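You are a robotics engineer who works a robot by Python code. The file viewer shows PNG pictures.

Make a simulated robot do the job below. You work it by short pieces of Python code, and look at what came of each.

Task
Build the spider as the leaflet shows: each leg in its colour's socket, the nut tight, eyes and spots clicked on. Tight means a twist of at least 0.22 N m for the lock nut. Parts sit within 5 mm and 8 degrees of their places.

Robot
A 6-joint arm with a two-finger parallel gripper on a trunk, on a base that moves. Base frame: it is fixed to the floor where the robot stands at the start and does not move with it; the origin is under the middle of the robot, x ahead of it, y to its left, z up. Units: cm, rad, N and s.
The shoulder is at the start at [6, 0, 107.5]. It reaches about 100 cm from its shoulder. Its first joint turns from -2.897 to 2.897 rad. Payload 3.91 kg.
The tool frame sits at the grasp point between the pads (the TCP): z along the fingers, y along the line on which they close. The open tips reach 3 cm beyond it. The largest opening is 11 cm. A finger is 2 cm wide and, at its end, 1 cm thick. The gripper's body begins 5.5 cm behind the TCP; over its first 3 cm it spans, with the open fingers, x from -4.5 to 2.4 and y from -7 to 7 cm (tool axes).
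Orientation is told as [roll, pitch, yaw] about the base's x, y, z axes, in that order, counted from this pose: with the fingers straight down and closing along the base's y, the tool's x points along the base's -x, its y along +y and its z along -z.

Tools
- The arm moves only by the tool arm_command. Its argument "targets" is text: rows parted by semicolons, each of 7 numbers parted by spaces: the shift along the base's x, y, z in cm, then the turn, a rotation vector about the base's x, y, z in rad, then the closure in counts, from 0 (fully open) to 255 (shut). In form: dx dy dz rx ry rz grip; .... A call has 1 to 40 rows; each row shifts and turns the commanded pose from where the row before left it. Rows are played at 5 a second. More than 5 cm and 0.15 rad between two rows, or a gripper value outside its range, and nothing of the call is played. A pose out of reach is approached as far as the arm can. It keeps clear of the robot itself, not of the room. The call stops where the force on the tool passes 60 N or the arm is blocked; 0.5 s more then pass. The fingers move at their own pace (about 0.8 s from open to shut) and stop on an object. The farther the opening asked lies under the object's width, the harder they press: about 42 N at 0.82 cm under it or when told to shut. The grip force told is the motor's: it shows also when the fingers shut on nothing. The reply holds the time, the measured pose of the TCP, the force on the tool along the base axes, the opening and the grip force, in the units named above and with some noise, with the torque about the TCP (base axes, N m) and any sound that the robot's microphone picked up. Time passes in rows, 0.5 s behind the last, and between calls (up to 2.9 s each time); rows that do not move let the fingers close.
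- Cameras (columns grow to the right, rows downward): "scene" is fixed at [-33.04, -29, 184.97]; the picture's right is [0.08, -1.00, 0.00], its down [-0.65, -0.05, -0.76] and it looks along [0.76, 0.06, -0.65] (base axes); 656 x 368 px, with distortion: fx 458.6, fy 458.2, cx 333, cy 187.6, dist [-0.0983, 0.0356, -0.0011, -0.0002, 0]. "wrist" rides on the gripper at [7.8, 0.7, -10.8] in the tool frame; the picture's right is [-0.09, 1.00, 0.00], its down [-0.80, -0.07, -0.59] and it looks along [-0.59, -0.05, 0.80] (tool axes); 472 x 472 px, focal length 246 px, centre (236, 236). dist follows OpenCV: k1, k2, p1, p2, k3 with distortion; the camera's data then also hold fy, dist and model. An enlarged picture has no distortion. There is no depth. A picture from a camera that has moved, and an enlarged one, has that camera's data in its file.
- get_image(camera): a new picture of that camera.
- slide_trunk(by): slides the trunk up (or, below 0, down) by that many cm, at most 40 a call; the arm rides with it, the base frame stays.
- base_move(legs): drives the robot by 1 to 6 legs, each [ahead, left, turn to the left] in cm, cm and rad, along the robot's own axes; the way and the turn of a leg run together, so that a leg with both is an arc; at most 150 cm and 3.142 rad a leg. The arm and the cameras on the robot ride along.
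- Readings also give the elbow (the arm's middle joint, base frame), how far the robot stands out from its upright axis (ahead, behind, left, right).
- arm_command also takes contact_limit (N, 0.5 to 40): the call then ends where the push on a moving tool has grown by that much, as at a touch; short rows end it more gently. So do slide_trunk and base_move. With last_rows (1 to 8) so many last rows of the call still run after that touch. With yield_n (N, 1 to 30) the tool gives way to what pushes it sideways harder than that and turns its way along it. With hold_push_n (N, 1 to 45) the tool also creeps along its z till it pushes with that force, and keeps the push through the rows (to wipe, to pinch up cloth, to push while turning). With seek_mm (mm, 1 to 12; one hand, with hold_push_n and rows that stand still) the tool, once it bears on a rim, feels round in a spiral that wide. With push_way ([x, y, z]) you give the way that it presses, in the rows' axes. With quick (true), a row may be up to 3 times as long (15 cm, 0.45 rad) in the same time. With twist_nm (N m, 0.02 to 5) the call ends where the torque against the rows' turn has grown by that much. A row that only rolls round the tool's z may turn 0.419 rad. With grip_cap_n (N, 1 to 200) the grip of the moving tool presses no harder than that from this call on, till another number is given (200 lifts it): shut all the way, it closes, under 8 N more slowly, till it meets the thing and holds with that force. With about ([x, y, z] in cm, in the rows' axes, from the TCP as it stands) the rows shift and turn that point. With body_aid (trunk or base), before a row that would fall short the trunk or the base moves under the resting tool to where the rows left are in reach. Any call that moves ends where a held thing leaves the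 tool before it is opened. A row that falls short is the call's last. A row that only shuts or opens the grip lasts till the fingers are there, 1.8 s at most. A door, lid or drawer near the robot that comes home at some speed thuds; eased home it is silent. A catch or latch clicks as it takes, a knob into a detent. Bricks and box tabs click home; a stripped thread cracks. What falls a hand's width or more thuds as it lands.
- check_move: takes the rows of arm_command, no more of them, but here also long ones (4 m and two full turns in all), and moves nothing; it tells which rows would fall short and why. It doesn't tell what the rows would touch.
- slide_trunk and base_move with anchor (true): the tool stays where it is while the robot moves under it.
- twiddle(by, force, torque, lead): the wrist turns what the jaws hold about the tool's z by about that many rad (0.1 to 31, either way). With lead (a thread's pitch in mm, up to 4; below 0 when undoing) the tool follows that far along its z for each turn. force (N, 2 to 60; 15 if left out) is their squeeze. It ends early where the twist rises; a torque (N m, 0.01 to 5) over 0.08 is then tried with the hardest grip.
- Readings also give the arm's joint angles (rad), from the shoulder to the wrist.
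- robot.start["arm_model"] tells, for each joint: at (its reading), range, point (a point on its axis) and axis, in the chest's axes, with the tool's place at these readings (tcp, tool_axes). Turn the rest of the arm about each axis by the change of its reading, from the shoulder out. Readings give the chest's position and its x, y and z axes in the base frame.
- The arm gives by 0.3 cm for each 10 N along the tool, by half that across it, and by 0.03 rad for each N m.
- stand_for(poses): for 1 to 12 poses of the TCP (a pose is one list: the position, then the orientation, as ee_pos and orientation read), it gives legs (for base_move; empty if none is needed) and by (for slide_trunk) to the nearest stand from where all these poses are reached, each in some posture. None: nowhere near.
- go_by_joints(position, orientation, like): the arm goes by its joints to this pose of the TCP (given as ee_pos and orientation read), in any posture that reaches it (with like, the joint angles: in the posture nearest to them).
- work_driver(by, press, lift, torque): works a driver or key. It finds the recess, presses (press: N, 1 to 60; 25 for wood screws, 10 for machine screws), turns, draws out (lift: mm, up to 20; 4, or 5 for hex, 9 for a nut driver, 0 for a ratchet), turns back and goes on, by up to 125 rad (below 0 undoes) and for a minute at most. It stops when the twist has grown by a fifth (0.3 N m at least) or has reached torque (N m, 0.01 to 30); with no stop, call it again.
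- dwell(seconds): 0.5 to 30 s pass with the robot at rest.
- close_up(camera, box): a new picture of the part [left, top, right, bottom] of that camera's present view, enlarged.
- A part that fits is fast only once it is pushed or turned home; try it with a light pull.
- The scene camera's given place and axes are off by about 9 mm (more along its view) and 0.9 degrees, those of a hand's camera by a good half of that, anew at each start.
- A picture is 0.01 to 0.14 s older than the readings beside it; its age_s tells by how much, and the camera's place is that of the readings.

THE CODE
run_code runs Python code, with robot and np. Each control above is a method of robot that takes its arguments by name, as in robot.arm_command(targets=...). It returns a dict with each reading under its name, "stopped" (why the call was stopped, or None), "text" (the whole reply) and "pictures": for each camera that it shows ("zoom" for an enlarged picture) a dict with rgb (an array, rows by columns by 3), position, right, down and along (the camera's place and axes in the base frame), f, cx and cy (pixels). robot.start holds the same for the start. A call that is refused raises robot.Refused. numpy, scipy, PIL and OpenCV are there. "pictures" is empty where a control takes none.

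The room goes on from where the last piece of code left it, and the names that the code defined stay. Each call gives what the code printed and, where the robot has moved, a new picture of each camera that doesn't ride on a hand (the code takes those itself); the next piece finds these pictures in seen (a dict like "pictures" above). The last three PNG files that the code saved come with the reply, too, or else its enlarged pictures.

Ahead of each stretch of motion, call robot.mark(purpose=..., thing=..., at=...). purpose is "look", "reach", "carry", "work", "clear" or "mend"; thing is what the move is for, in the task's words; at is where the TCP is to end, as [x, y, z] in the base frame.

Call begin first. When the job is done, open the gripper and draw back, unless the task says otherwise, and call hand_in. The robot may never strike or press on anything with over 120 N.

Request:
begin()

```text
The code runs in /workdir/runs/start0.
clock: 0.0
ee_pos: [47.53, 17.13, 110.8]
orientation: [0.001, 0.001, 0.0]
wrist_force: [0.3, -0.7, 0.1]
wrist_torque: [0.01, 0.0, 0.0]
finger_gap: 11.0
grasp_force: 0.0
joint angles: [-0.536, 0.408, 0.0, 1.527, 0.0, 1.208, 0.536]
elbow: [16.91, 6.39, 148.93]
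trunk travel left (down, up): [-49.0, 5.0]
robot x, y, heading: [-0.1, 0.17, -0.003]
stands out: [52.4, 28.0, 28.0, 28.0]
chest position: [-0.04, 0.11, 107.5]
chest axes: [[1.0, 0.0, -0.0007], [0.0, 1.0, -0.0006], [0.0007, 0.0006, 1.0]]
at 0 s; pictures: scene
```

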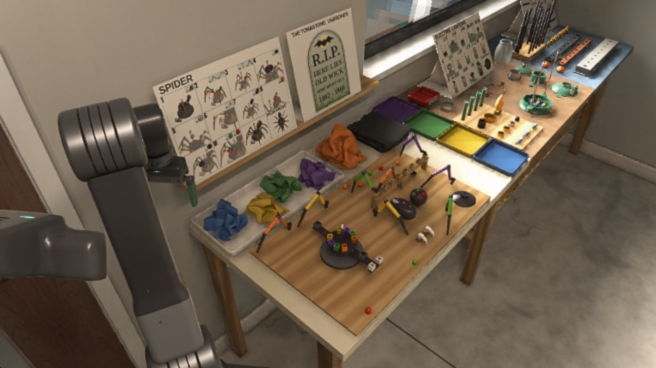

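```python
import pickle
print(robot.start.keys())
for k,v in robot.start.items():
    if k!='pictures': print(k,v)
for k,v in robot.start['pictures'].items():
    print(k,{a:b for a,b in v.items() if a!='rgb'})
from PIL import Image
def save(p,name,scale=1):
    im=Image.fromarray(p['rgb'])
    if scale!=1: im=im.resize((int(im.width*scale),int(im.height*scale)),Image.LANCZOS)
    im.save(name)
r=robot.close_up(camera='scene',box=[150,35,300,185])
z=r['pictures']['zoom'];print(z['rgb'].shape,{a:b for a,b in z.items() if a!='rgb'})
save(z,'a.png')
r=robot.close_up(camera='scene',box=[245,130,495,330])
z=r['pictures']['zoom'];save(z,'b.png')
r=robot.get_image(camera='wrist');z=r['pictures']['wrist'];save(z,'c.png',2)
print({a:b for a,b in z.items() if a!='rgb'})
```

```text
dict_keys(['stopped', 'text', 'clock', 'ee_pos', 'orientation', 'wrist_force', 'wrist_torque', 'finger_gap', 'grasp_force', 'joint angles', 'elbow', 'trunk travel left (down, up)', 'robot x, y, heading', 'stands out', 'chest position', 'chest axes', 'pictures', 'arm_model'])
stopped None
text clock: 0.0
ee_pos: [47.53, 17.13, 110.8]
orientation: [0.001, 0.001, 0.0]
wrist_force: [0.3, -0.7, 0.1]
wrist_torque: [0.01, 0.0, 0.0]
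finger_gap: 11.0
grasp_force: 0.0
joint angles: [-0.536, 0.408, 0.0, 1.527, 0.0, 1.208, 0.536]
elbow: [16.91, 6.39, 148.93]
trunk travel left (down, up): [-49.0, 5.0]
robot x, y, heading: [-0.1, 0.17, -0.003]
stands out: [52.4, 28.0, 28.0, 28.0]
chest position: [-0.04, 0.11, 107.5]
chest axes: [[1.0, 0.0, -0.0007], [0.0, 1.0, -0.0006], [0.0007, 0.0006, 1.0]]
clock 0.0
ee_pos [47.53, 17.13, 110.8]
orientation [0.001, 0.001, 0.0]
wrist_force [0.3, -0.7, 0.1]
wrist_torque [0.01, 0.0, 0.0]
finger_gap 11.0
grasp_force 0.0
joint angles [-0.536, 0.408, 0.0, 1.527, 0.0, 1.208, 0.536]
elbow [16.91, 6.39, 148.93]
trunk travel left (down, up) [-49.0, 5.0]
robot x, y, heading [-0.1, 0.17, -0.003]
stands out [52.4, 28.0, 28.0, 28.0]
chest position [-0.04, 0.11, 107.5]
chest axes [[1.0, 0.0, -0.0007], [0.0, 1.0, -0.0006], [0.0007, 0.0006, 1.0]]
arm_model {'at': [-0.53494, 0.40806, 0.0, 1.52664, 0.0, 1.20707, 0.53512], 'range': [[-2.86234, 2.86234], [-1.46608, 2.05949], [0.0, 0.0], [0.03491, 2.6529], [-2.86234, 2.86234], [-2.00713, 2.00713], [-3.00197, 3.00197]], 'point': [[5.94, -0.06, -17.98], [5.92, -0.07, 0.02], [10.32, 2.54, 11.86], [16.62, 6.27, 41.48], [24.36, 10.85, 32.72], [47.37, 16.92, 24.02], [47.37, 16.93, 17.02]], 'axis': [[0.0007, 0.0006, -1.0], [-0.5098, 0.8603, 0.0002], [0.0, 0.0, 0.0], [-0.5098, 0.8603, 0.0002], [0.8042, 0.4767, -0.3551], [-0.5099, 0.8603, 0.0001], [0.0006, 0.0005, -1.0]], 'slides': [False, False, False, False, False, False, False], 'tcp': [47.38, 16.93, 3.52], 'tool_axes': [[-1.0, 0.0001, -0.0006], [0.0001, 1.0, 0.0005], [0.0006, 0.0005, -1.0]]}
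scene {'position': array([-33.04, -29.  , 184.97]), 'right': array([ 0.0807, -0.9967,  0.    ]), 'down': array([-0.6497, -0.0526, -0.7584]), 'along': array([ 0.7559,  0.0612, -0.6518]), 'f': 458.6, 'cx': 333.0, 'cy': 187.6, 'fy': 458.2, 'dist': array([-0.0983,  0.0356, -0.0011, -0.0002,  0.    ]), 'model': 'radial', 'age_s': 0.029}
wrist {'position': array([ 39.73,  17.69, 121.85]), 'right': array([ 0.0889,  0.996 , -0.0015]), 'down': array([ 0.8016, -0.0707,  0.5935]), 'along': array([ 0.5912, -0.0539, -0.8048]), 'f': 246.4, 'cx': 236.0, 'cy': 236.0, 'age_s': 0.041}
(373, 656, 3) {'position': array([-33.04, -29.  , 184.97]), 'right': array([ 0.0807, -0.9967,  0.    ]), 'down': array([-0.6497, -0.0526, -0.7584]), 'along': array([ 0.7559,  0.0612, -0.6518]), 'f': 1112.5, 'cx': 595.4, 'cy': 379.2, 'age_s': 0.029}
{'position': array([ 39.73,  17.69, 121.85]), 'right': array([ 0.0889,  0.996 , -0.0015]), 'down': array([ 0.8016, -0.0707,  0.5935]), 'along': array([ 0.5912, -0.0539, -0.8048]), 'f': 246.4, 'cx': 236.0, 'cy': 236.0, 'age_s': 0.041}
at 0 s; pictures: a.png, b.png, c.png
```

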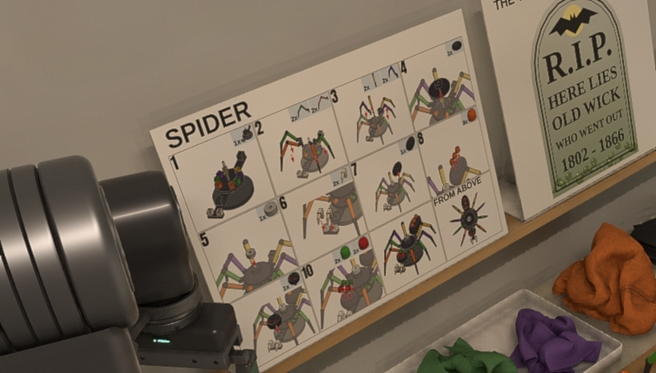

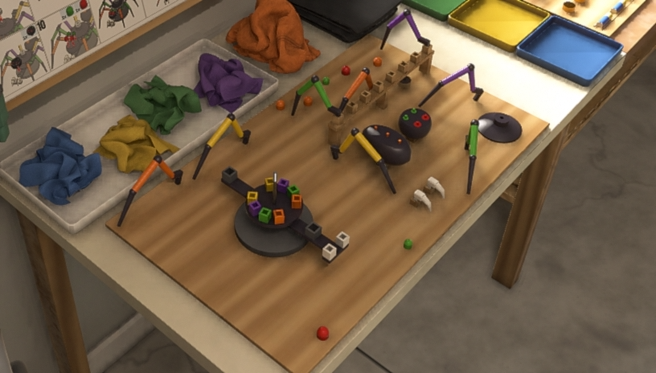

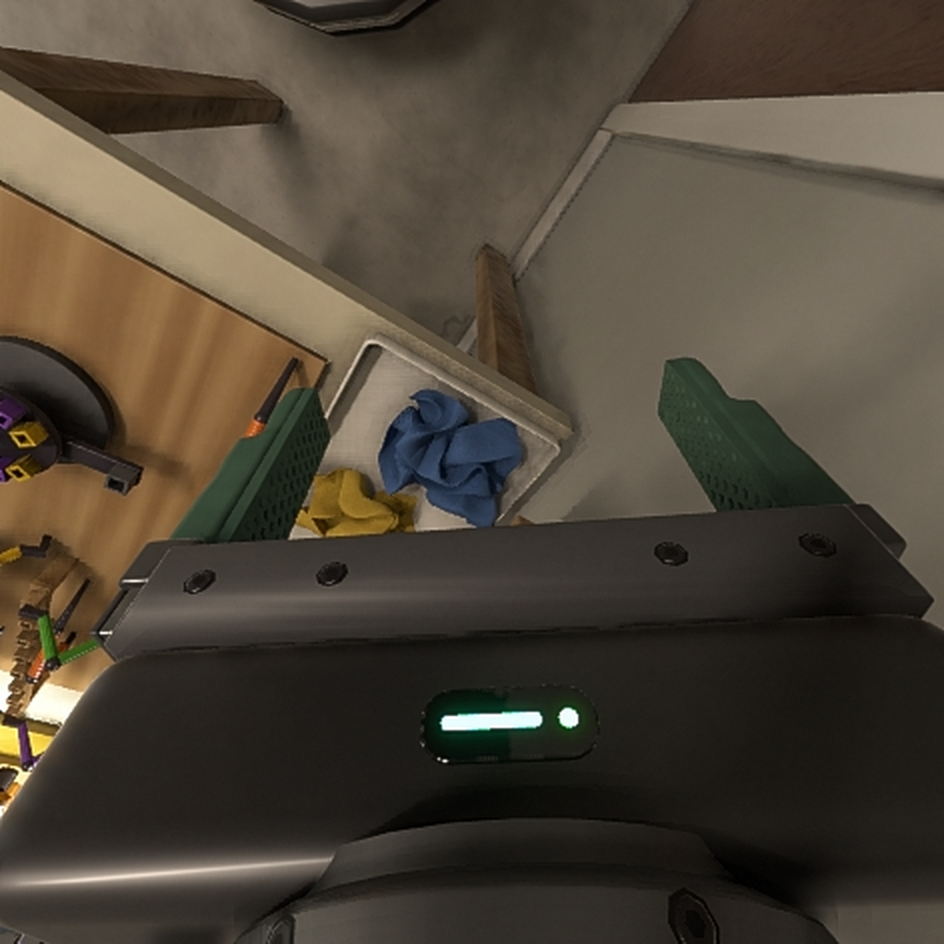

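```python
def zoom(cam,box,name,scale=1):
    r=robot.close_up(camera=cam,box=box); z=r['pictures']['zoom']; save(z,name,scale); return z
z1=zoom('scene',[150,62,250,118],'a.png',2)
z2=zoom('scene',[205,45,305,101],'b.png',2)
z3=zoom('scene',[160,105,260,161],'c.png',2)
```

```text
at 0 s; pictures: a.png, b.png, c.png
```

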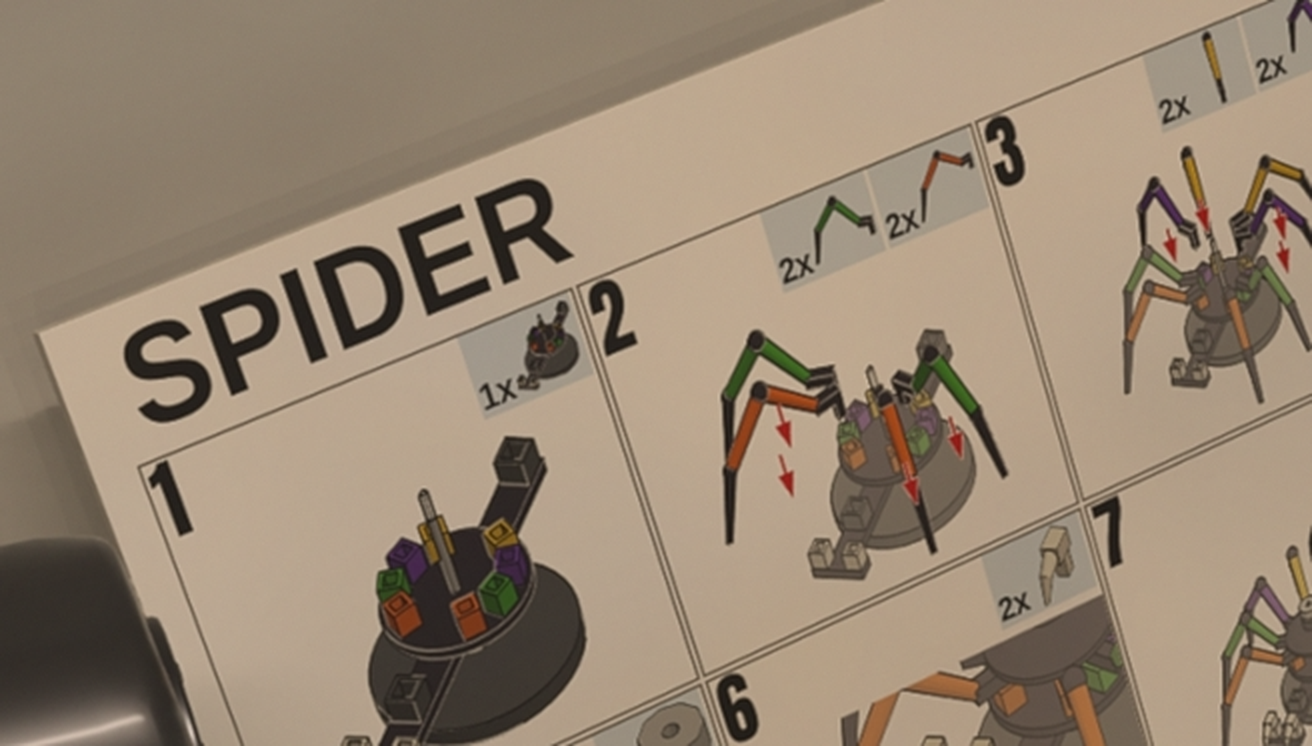

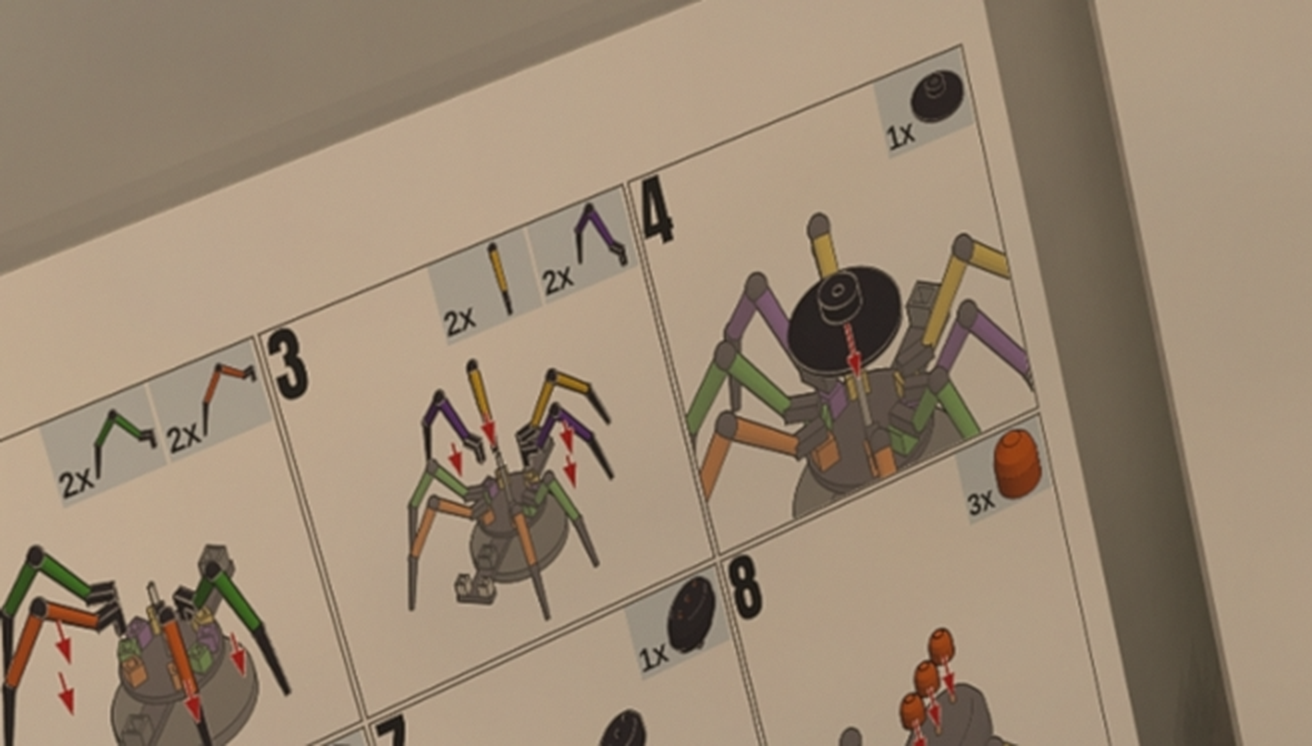

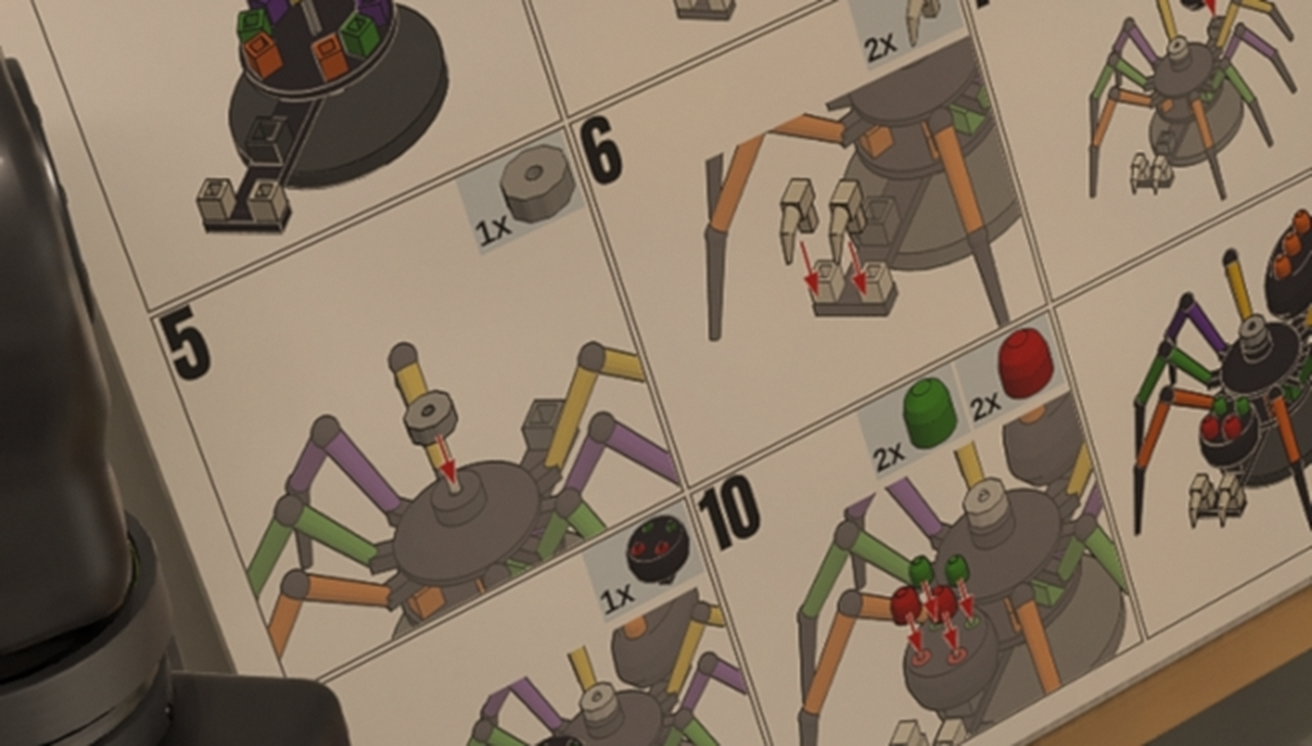

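```python
z1=zoom('scene',[215,88,315,144],'a.png',2)
z2=zoom('scene',[170,130,270,186],'b.png',2)
z3=zoom('scene',[300,215,409,276],'c.png',2)
```

```text
at 0 s; pictures: a.png, b.png, c.png
```

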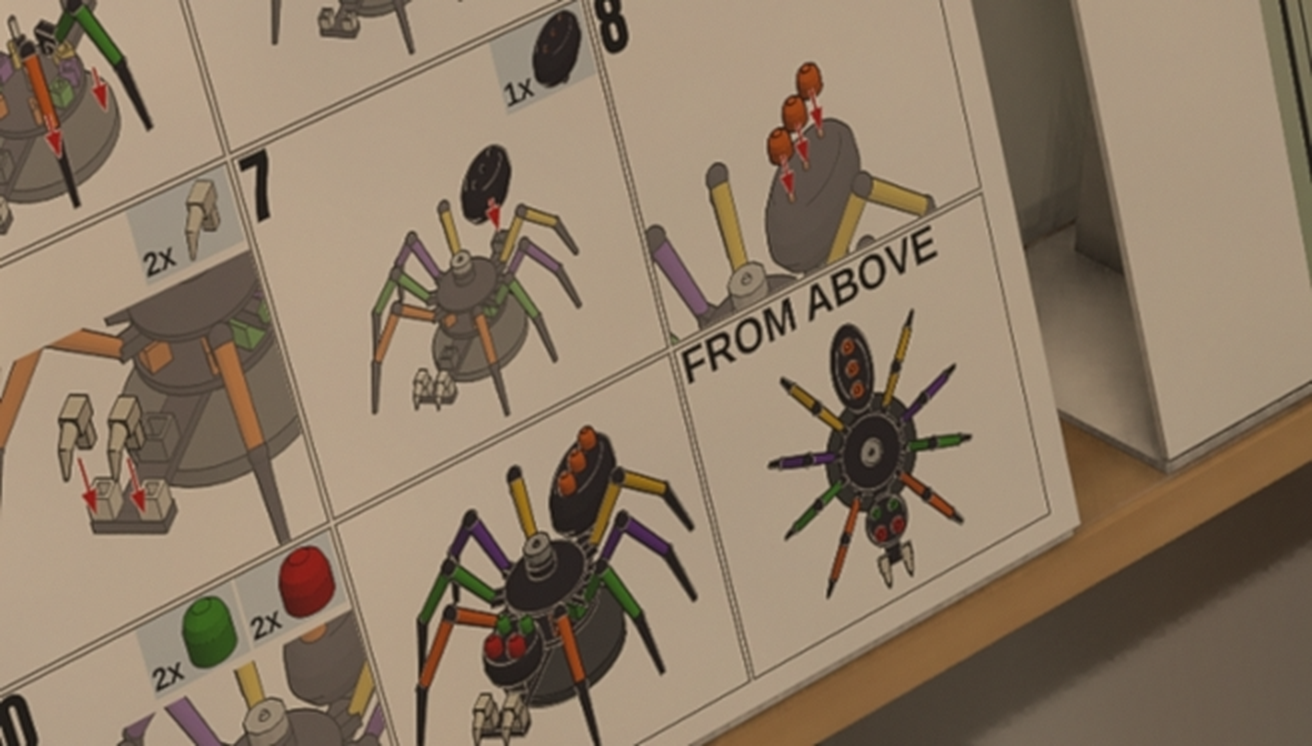

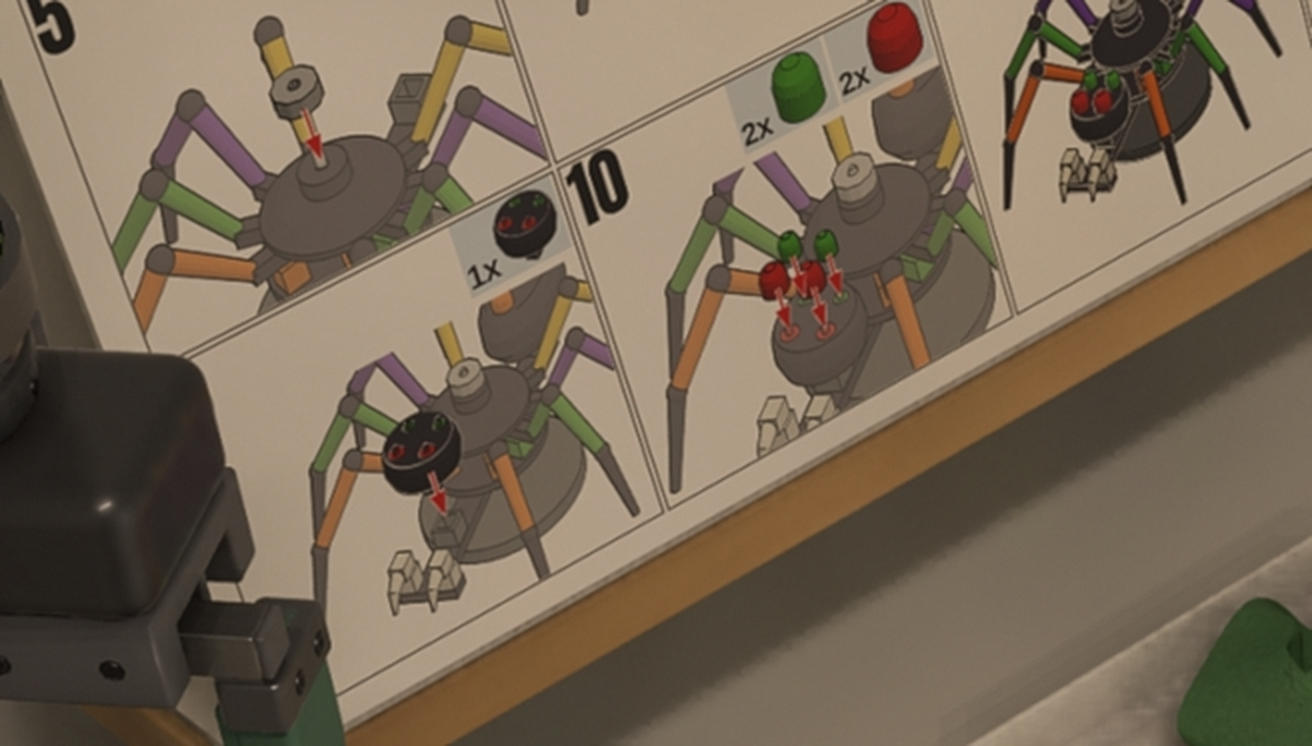

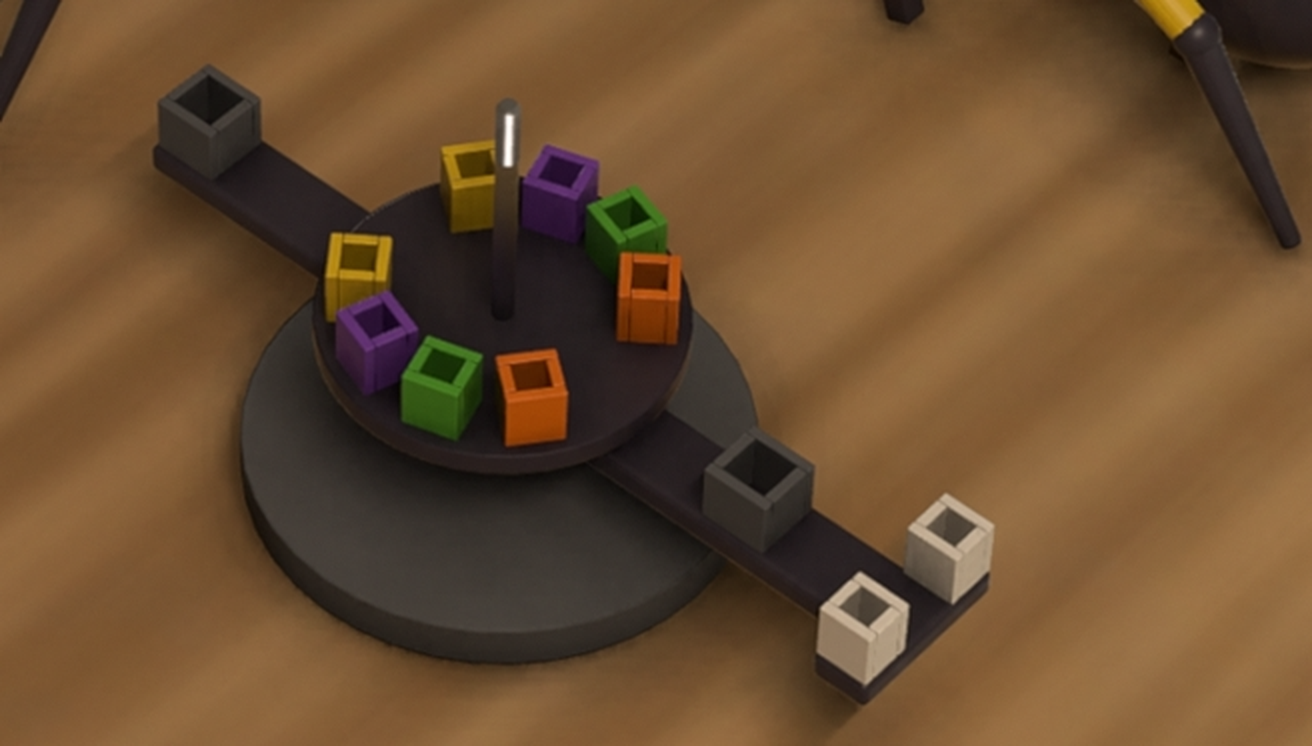

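```python
z1=zoom('scene',[340,128,449,189],'a.png',2)
z2=zoom('scene',[385,160,494,221],'b.png',2)
z3=zoom('scene',[245,185,354,256],'c.png',2)
```

```text
at 0 s; pictures: a.png, b.png, c.png
```

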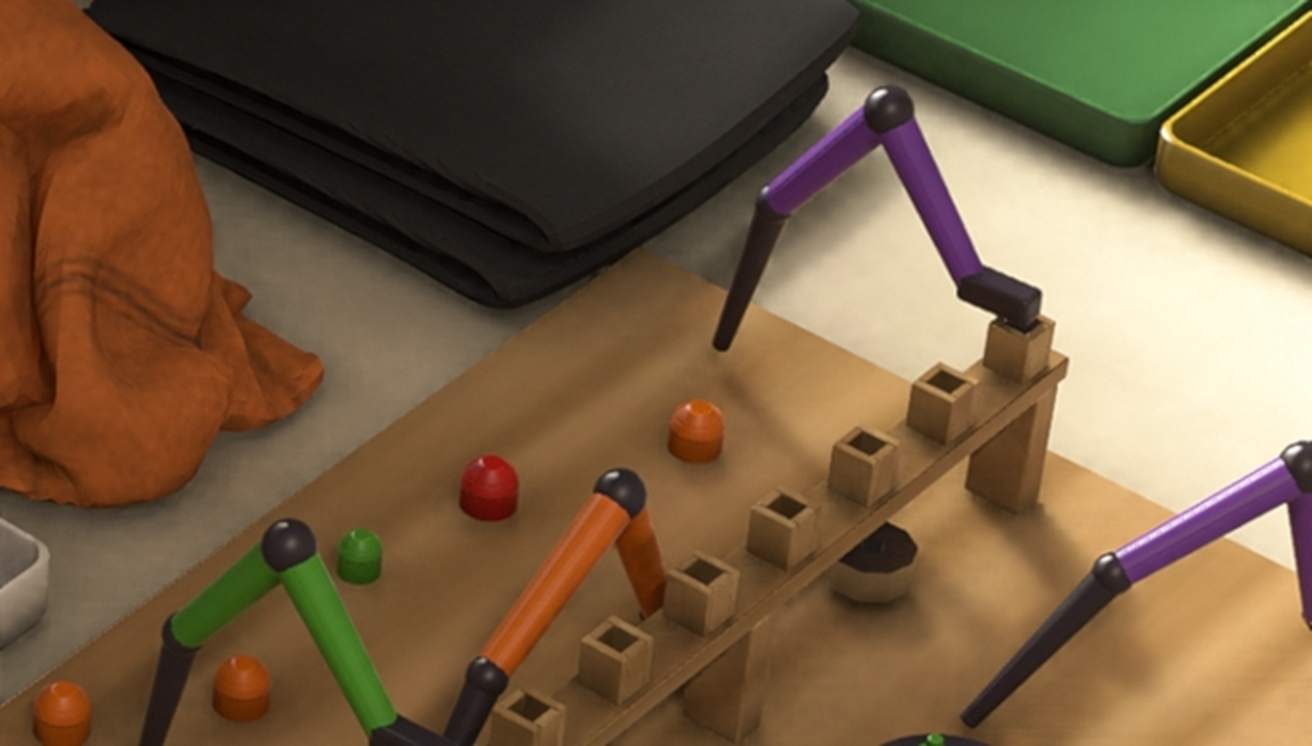

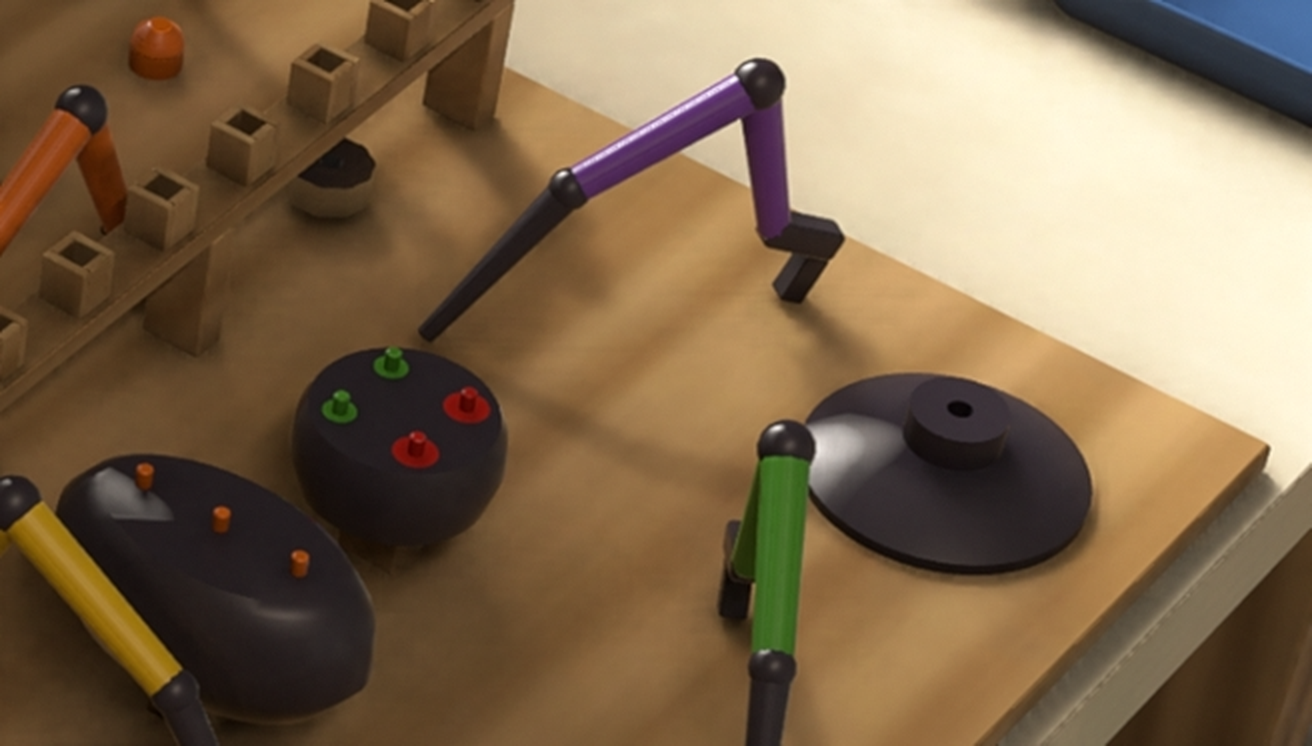

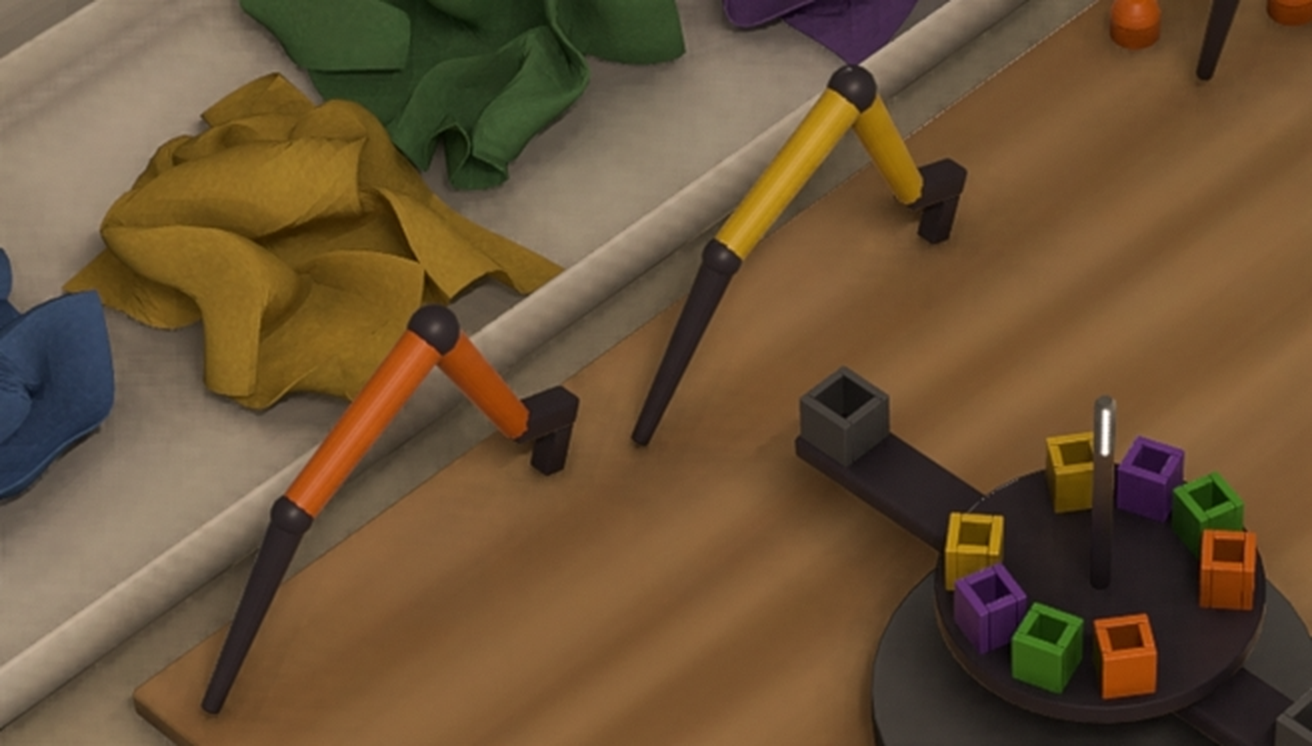

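```python
z1=zoom('scene',[335,160,444,221],'a.png',2)
z2=zoom('scene',[365,195,474,275],'b.png',2)
z3=zoom('scene',[320,250,429,330],'c.png',2)
```

```text
at 0 s; pictures: a.png, b.png, c.png
```

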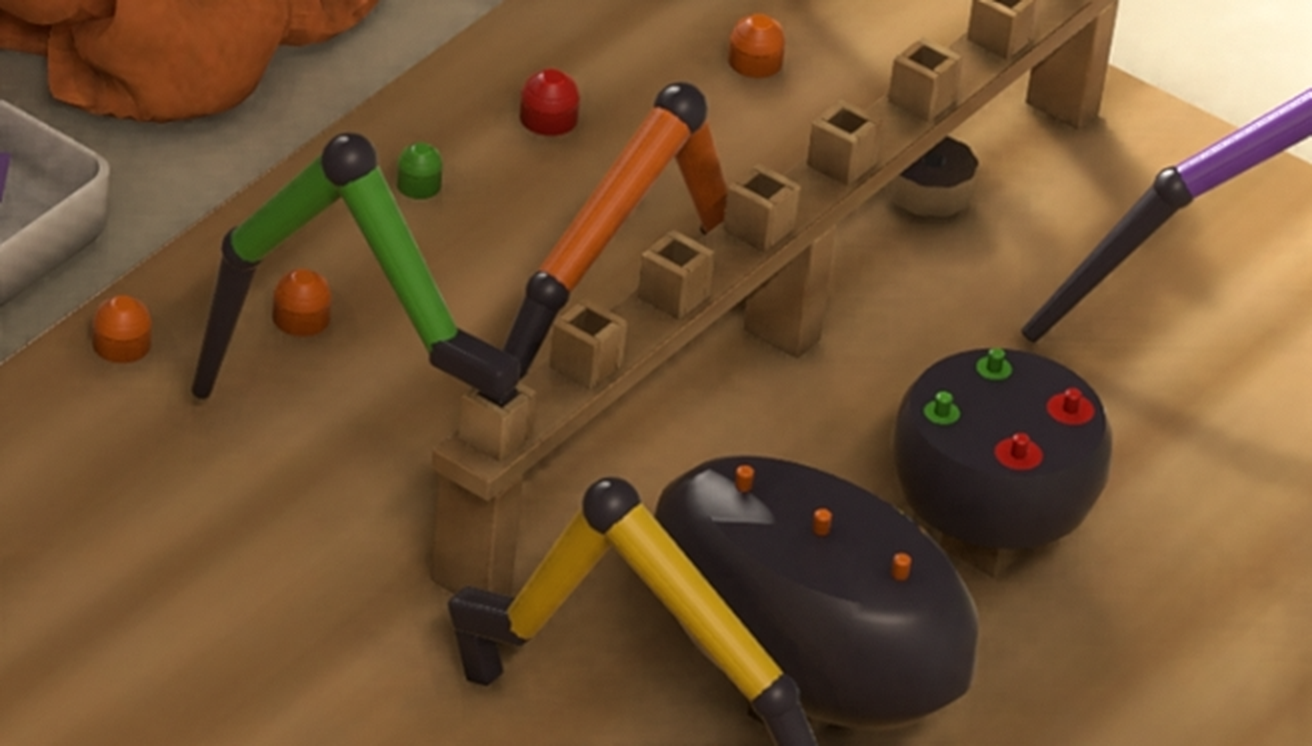

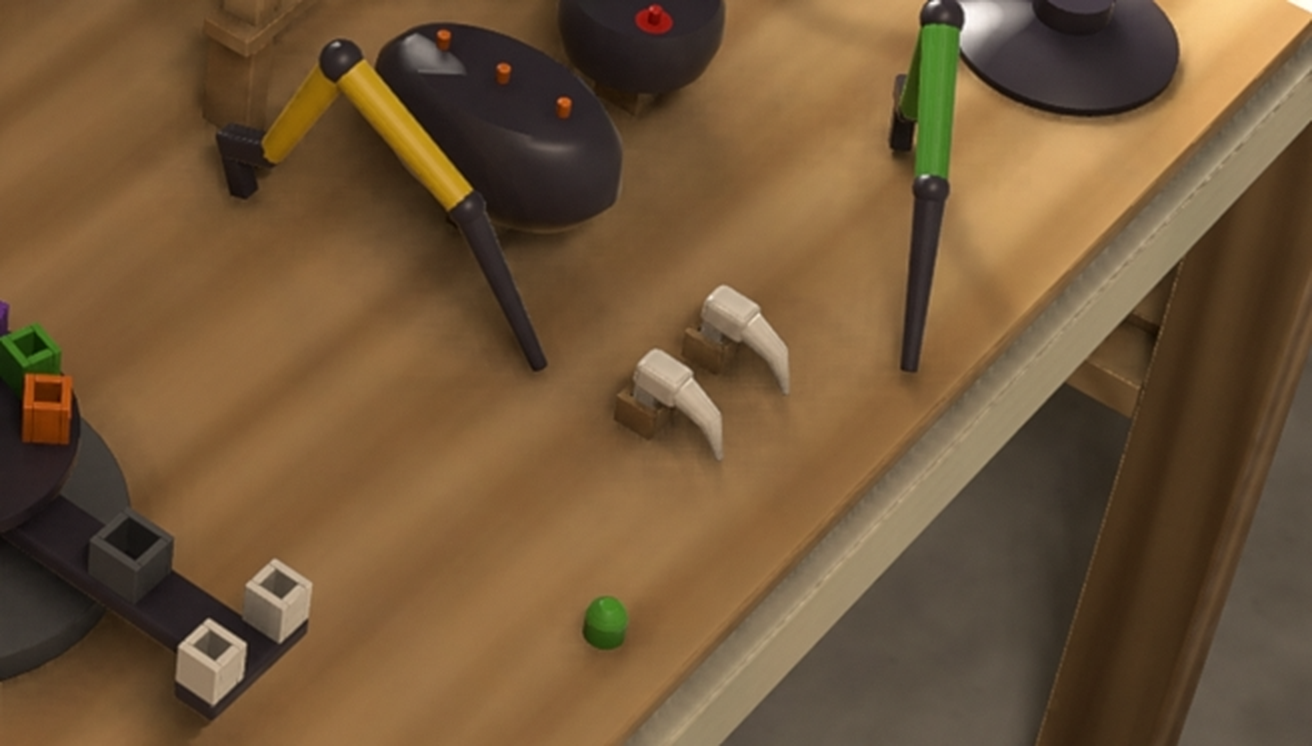

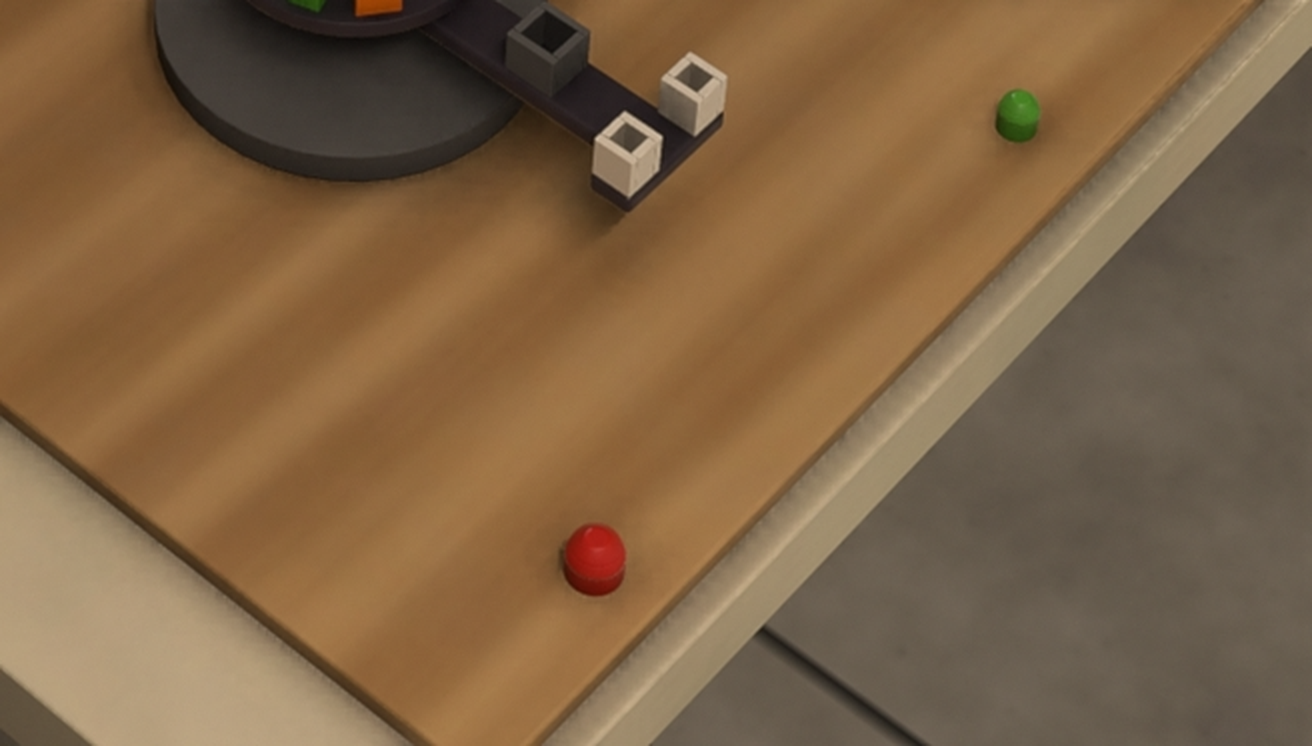

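```python
import cv2, time
from scipy.spatial.transform import Rotation as Rot
np.set_printoptions(precision=3,suppress=True,linewidth=150)
def ray(p,u,v):
    if 'dist' in p and p['dist'] is not None:
        K=np.array([[p['f'],0,p['cx']],[0,p.get('fy',p['f']),p['cy']],[0,0,1.]])
        x,y=cv2.undistortPoints(np.array([[[u,v]]],float),K,np.array(p['dist'],float))[0,0]
    else:
        x,y=(u-p['cx'])/p['f'],(v-p['cy'])/p['f']
    d=np.array(p['along'])+x*np.array(p['right'])+y*np.array(p['down'])
    return np.array(p['position'],float),d/np.linalg.norm(d)
def onz(p,u,v,z):
    o,d=ray(p,u,v); return o+d*(z-o[2])/d[2]
def tri(rays):
    A=np.zeros((3,3));b=np.zeros(3)
    for o,d in rays:
        M=np.eye(3)-np.outer(d,d);A+=M;b+=M@o
    X=np.linalg.solve(A,b)
    return X,[float(np.linalg.norm(np.cross(X-o,d))) for o,d in rays]
w0=zoom('wrist',[0,150,118,268],'a.png',2)
w1=zoom('wrist',[100,140,300,340],'b.png',2)
w2=zoom('wrist',[0,255,118,373],'c.png',2)
for w in (w0,w1,w2): print({a:b for a,b in w.items() if a!='rgb'})
S0=robot.get_image(camera='scene')['pictures']['scene']
```

```text
{'position': array([ 39.73,  17.69, 121.85]), 'right': array([ 0.089,  0.996, -0.002]), 'down': array([ 0.802, -0.071,  0.594]), 'along': array([ 0.591, -0.054, -0.805]), 'f': 985.5, 'cx': 944.0, 'cy': 344.0, 'age_s': 0.041}
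{'position': array([ 39.73,  17.69, 121.85]), 'right': array([ 0.089,  0.996, -0.002]), 'down': array([ 0.802, -0.071,  0.594]), 'along': array([ 0.591, -0.054, -0.805]), 'f': 581.4, 'cx': 321.0, 'cy': 226.6, 'age_s': 0.041}
{'position': array([ 39.73,  17.69, 121.85]), 'right': array([ 0.089,  0.996, -0.002]), 'down': array([ 0.802, -0.071,  0.594]), 'along': array([ 0.591, -0.054, -0.805]), 'f': 985.5, 'cx': 944.0, 'cy': -76.0, 'age_s': 0.041}
at 0 s; pictures: a.png, b.png, c.png
```

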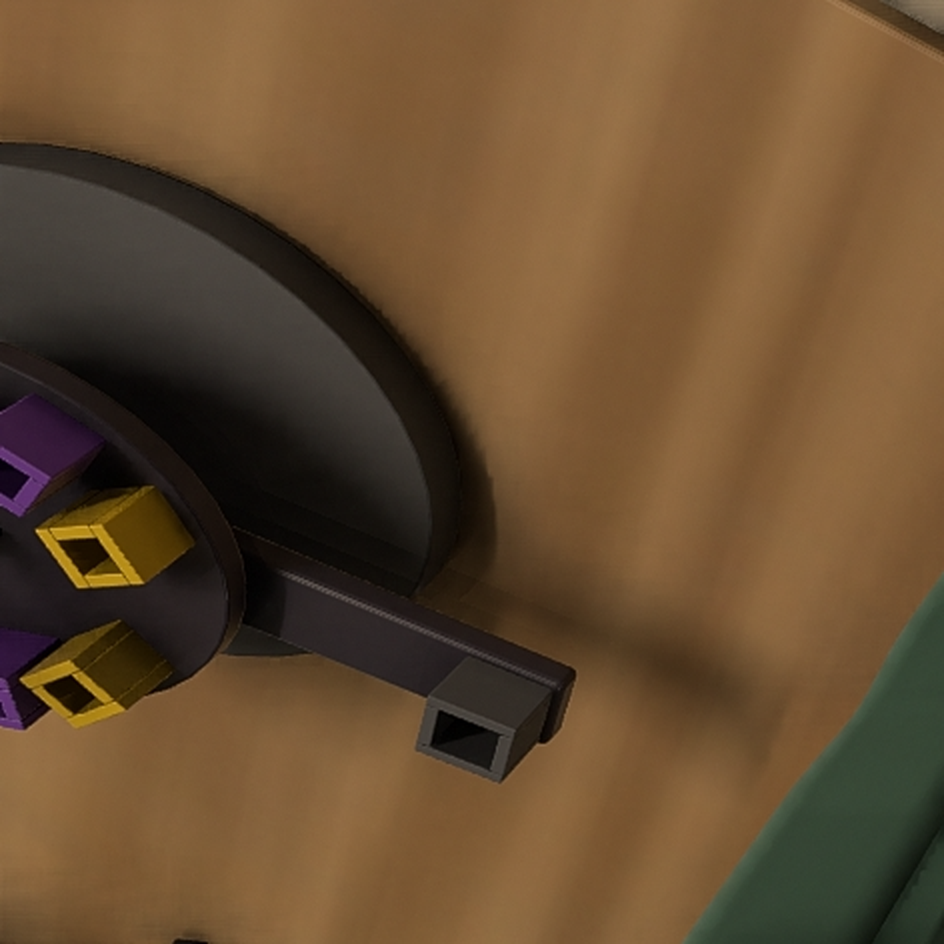

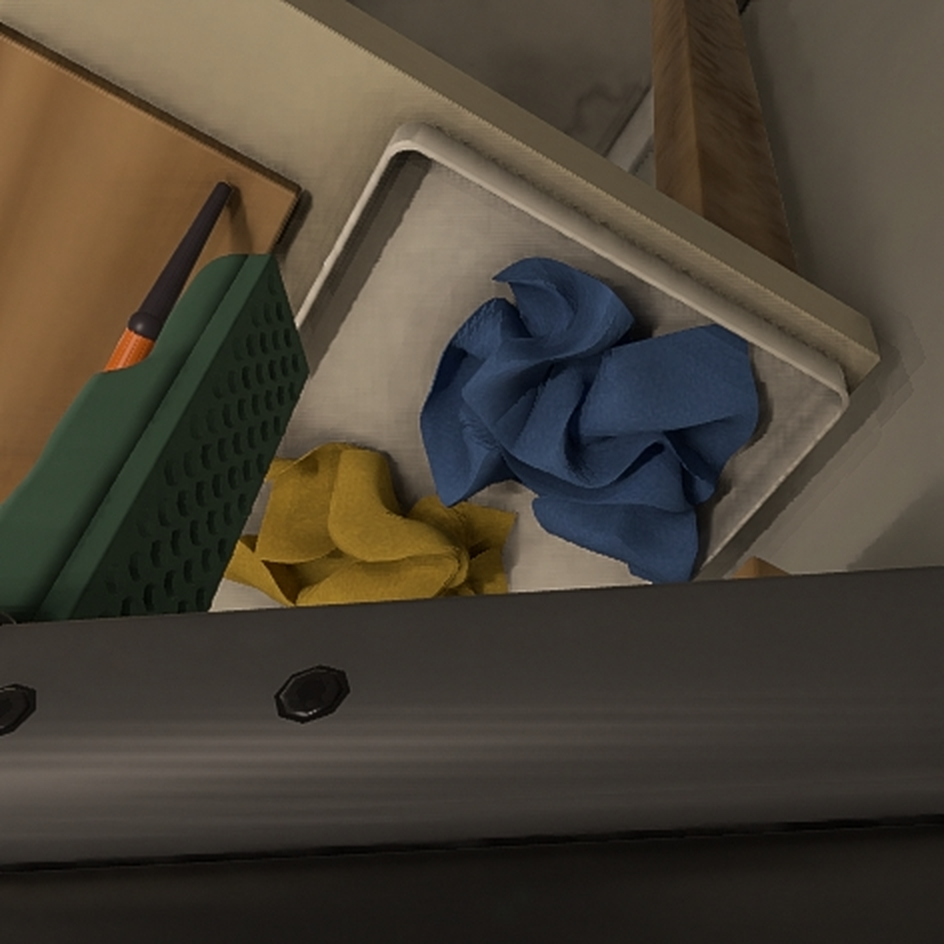

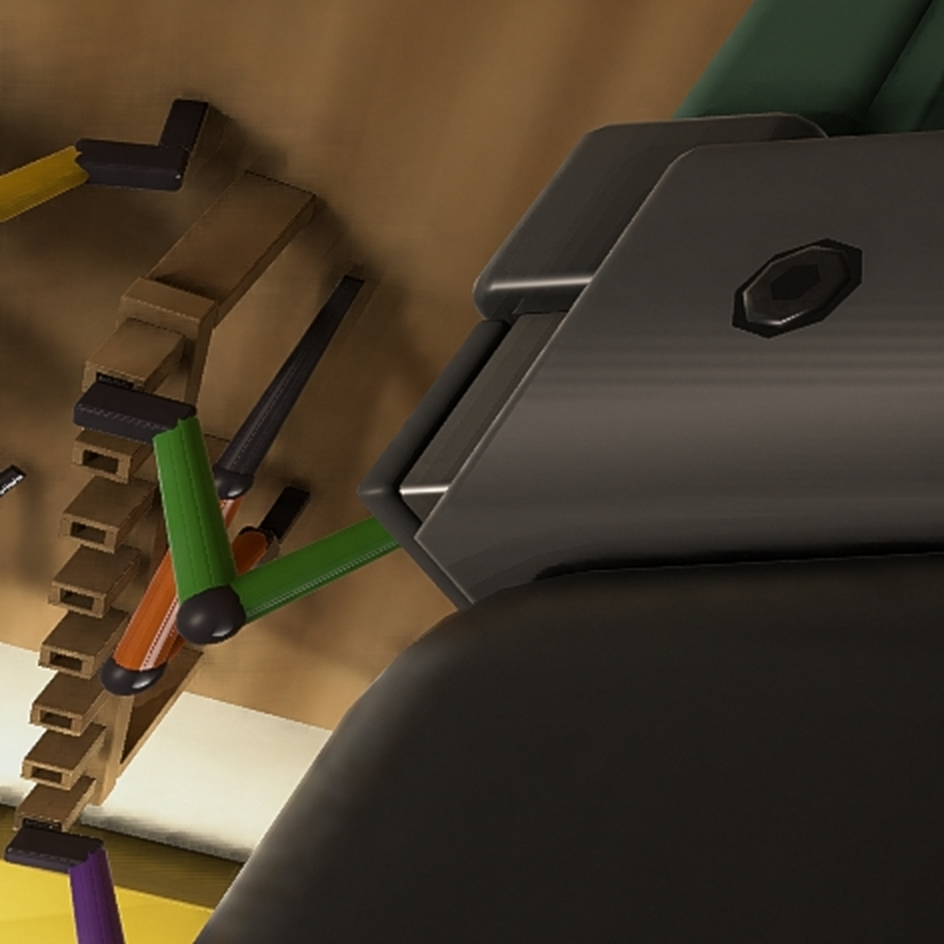

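```python
def zq(cam,box):
    return robot.close_up(camera=cam,box=box)['pictures']['zoom']
sB=zq('scene',[300,215,409,276]); sL=zq('scene',[245,185,354,256]); sR=zq('scene',[335,160,444,221]); sF=zq('scene',[365,195,474,275]); sC=zq('scene',[385,160,494,221]); sP=zq('scene',[340,128,449,189]); sE=zq('scene',[320,250,429,330])
def r2(p,u,v,s=2): return ray(p,(u+.5)/s-.5,(v+.5)/s-.5)
for n,a,b in [('rear sock',r2(sB,209,103),r2(w0,466,738)),('yel near',r2(sB,359,255),r2(w0,84,553)),('yel far',r2(sB,469,163),r2(w0,64,692)),
 ('board corner',r2(sL,135,692),r2(w1,300,190)),('or foot',r2(sL,211,708),r2(w1,224,188)),('or ankle',r2(sL,291,515),r2(w1,145,325)),
 ('green knee',r2(sR,349,158),r2(w2,211,614)),('or2 knee',r2(sR,680,107),r2(w2,132,676)),('or2 ankle',r2(sR,546,290),r2(w2,232,485))]:
    print(n,*tri([a,b]))
Image.new('RGB',(8,8)).save('a.png')
```

```text
rear sock [ 63.812 -16.436  87.052] [0.047227591291562496, 0.047227591291541984]
yel near [ 57.9   -20.724  88.089] [0.01295467002747138, 0.012954670027482249]
yel far [ 61.072 -23.162  88.24 ] [0.031164038904605222, 0.03116403890461822]
board corner [56.335  3.332 81.072] [0.04207017990797679, 0.04207017990800068]
or foot [55.664  0.842 81.571] [0.1947677543390344, 0.19476775433903223]
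or ankle [58.426 -1.352 86.67 ] [0.08390880030134322, 0.08390880030135368]
green knee [ 81.997 -29.712  92.697] [0.11413562975089403, 0.11413562975088734]
or2 knee [ 89.188 -38.926  89.53 ] [0.010296663968919647, 0.010296663968891822]
or2 ankle [ 84.769 -35.404  86.288] [0.014918100935640066, 0.014918100935672203]
at 0 s; pictures: a.png
```

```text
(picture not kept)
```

```python
def oz2(p,u,v,z,s=2): return onz(p,(u+.5)/s-.5,(v+.5)/s-.5,z)
ZB=81.1
for n,(u,v) in dict(tabcorner=(343,358),tabfar=(633,47),tabback=(191,227),boardfront=(358,334),boardR=(490,195),boardL=(253,253),boardBR=(394,150)).items():
    print(n,onz(S0,u,v,ZB-0.6))
print('table leg foot',onz(S0,467,283,0), onz(S0,240,352,0),onz(S0,574,152,0))
P={'O1 peg':oz2(sL,548,467,ZB),'O1 foot':oz2(sL,211,708,ZB),'Y1 peg':oz2(sL,934,236,ZB),'Y1 foot':oz2(sL,640,441,ZB),
'Y2 peg':oz2(sF,241,192,ZB),'Y2 foot':oz2(sF,538,367,ZB),'G2 peg':oz2(sF,900,147,ZB),'G2 foot':oz2(sF,909,368,ZB),
'P2 peg':oz2(sC,790,295,ZB),'P2 foot':oz2(sC,428,335,ZB),'cap':oz2(sC,948,470,ZB+.3),'head':oz2(sC,402,405,ZB+5),'abd':oz2(sC,221,520,ZB+5.5),'nut':oz2(sC,333,190,ZB+.5),
'fang1':oz2(sF,660,375,ZB+3),'fang2':oz2(sF,728,310,ZB+3),'geye1':oz2(sF,605,630,ZB+.5),'reye1':oz2(sE,595,570,ZB+.5),
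'spot1':oz2(sR,122,338,ZB+.5),'spot2':oz2(sR,302,312,ZB+.5),'spot3':oz2(sR,756,55,ZB+.5),'geye2':oz2(sR,420,180,ZB+.5),'reye2':oz2(sR,549,112,ZB+.5),
'G1 foot':oz2(sR,202,393,ZB),'P1 foot':oz2(sP,721,346,ZB),'G1 sock':oz2(sR,497,397,87.3),'P1 sock':oz2(sP,1020,325,87.3),
'bolt':oz2(sB,503,312,86.5),'head sock':oz2(sB,759,470,85.5),'fs1':oz2(sB,863,603,85.5),'fs2':oz2(sB,950,523,85.5)}
for k,v in P.items(): print(k,v)
print(robot.start['arm_model'])
```

```text
tabcorner [ 24.039 -26.853  80.5  ]
tabfar [ 227.408 -183.376   80.5  ]
tabback [65.082 24.613 80.5  ]
boardfront [ 31.072 -30.252  80.5  ]
boardR [ 88.549 -73.8    80.5  ]
boardL [56.025  2.371 80.5  ]
boardBR [112.306 -40.938  80.5  ]
table leg foot [113.373 -84.814   0.   ] [66.941 20.304  0.   ] [ 233.078 -176.751    0.   ]
O1 peg [66.076 -7.09  81.1  ]
O1 foot [55.843  1.042 81.1  ]
Y1 peg [ 77.116 -17.726  81.1  ]
Y1 foot [67.381 -9.697 81.1  ]
Y2 peg [ 74.477 -34.02   81.1  ]
Y2 foot [ 66.798 -44.124  81.1  ]
G2 peg [ 78.687 -57.479  81.1  ]
G2 foot [ 67.763 -56.622  81.1  ]
P2 peg [ 92.722 -60.648  81.1  ]
P2 foot [ 90.017 -49.822  81.1  ]
cap [ 84.899 -64.156  81.4  ]
head [ 81.045 -47.912  86.1  ]
abd [ 75.377 -42.697  86.6  ]
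nut [ 95.978 -47.296  81.6  ]
fang1 [ 63.875 -47.657  84.1  ]
fang2 [ 67.042 -50.104  84.1  ]
geye1 [ 55.031 -45.68   81.6  ]
reye1 [ 37.317 -32.618  81.6  ]
spot1 [ 87.192 -23.488  81.6  ]
spot2 [ 88.773 -28.636  81.6  ]
spot3 [102.108 -42.124  81.6  ]
geye2 [ 95.156 -31.938  81.6  ]
reye2 [ 98.758 -35.78   81.6  ]
G1 foot [ 85.539 -25.899  81.1  ]
P1 foot [107.721 -43.132  81.1  ]
G1 sock [ 78.94  -34.029  87.3  ]
P1 sock [101.094 -51.231  87.3  ]
bolt [ 57.773 -24.23   86.5  ]
head sock [ 54.113 -30.591  85.5  ]
fs1 [ 50.246 -33.125  85.5  ]
fs2 [ 52.835 -35.13   85.5  ]
{'at': [-0.53494, 0.40806, 0.0, 1.52664, 0.0, 1.20707, 0.53512], 'range': [[-2.86234, 2.86234], [-1.46608, 2.05949], [0.0, 0.0], [0.03491, 2.6529], [-2.86234, 2.86234], [-2.00713, 2.00713], [-3.00197, 3.00197]], 'point': [[5.94, -0.06, -17.98], [5.92, -0.07, 0.02], [10.32, 2.54, 11.86], [16.62, 6.27, 41.48], [24.36, 10.85, 32.72], [47.37, 16.92, 24.02], [47.37, 16.93, 17.02]], 'axis': [[0.0007, 0.0006, -1.0], [-0.5098, 0.8603, 0.0002], [0.0, 0.0, 0.0], [-0.5098, 0.8603, 0.0002], [0.8042, 0.4767, -0.3551], [-0.5099, 0.8603, 0.0001], [0.0006, 0.0005, -1.0]], 'slides': [False, False, False, False, False, False, False], 'tcp': [47.38, 16.93, 3.52], 'tool_axes': [[-1.0, 0.0001, -0.0006], [0.0001, 1.0, 0.0005], [0.0006, 0.0005, -1.0]]}
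at 0 s; pictures: none, as the robot has not moved
```

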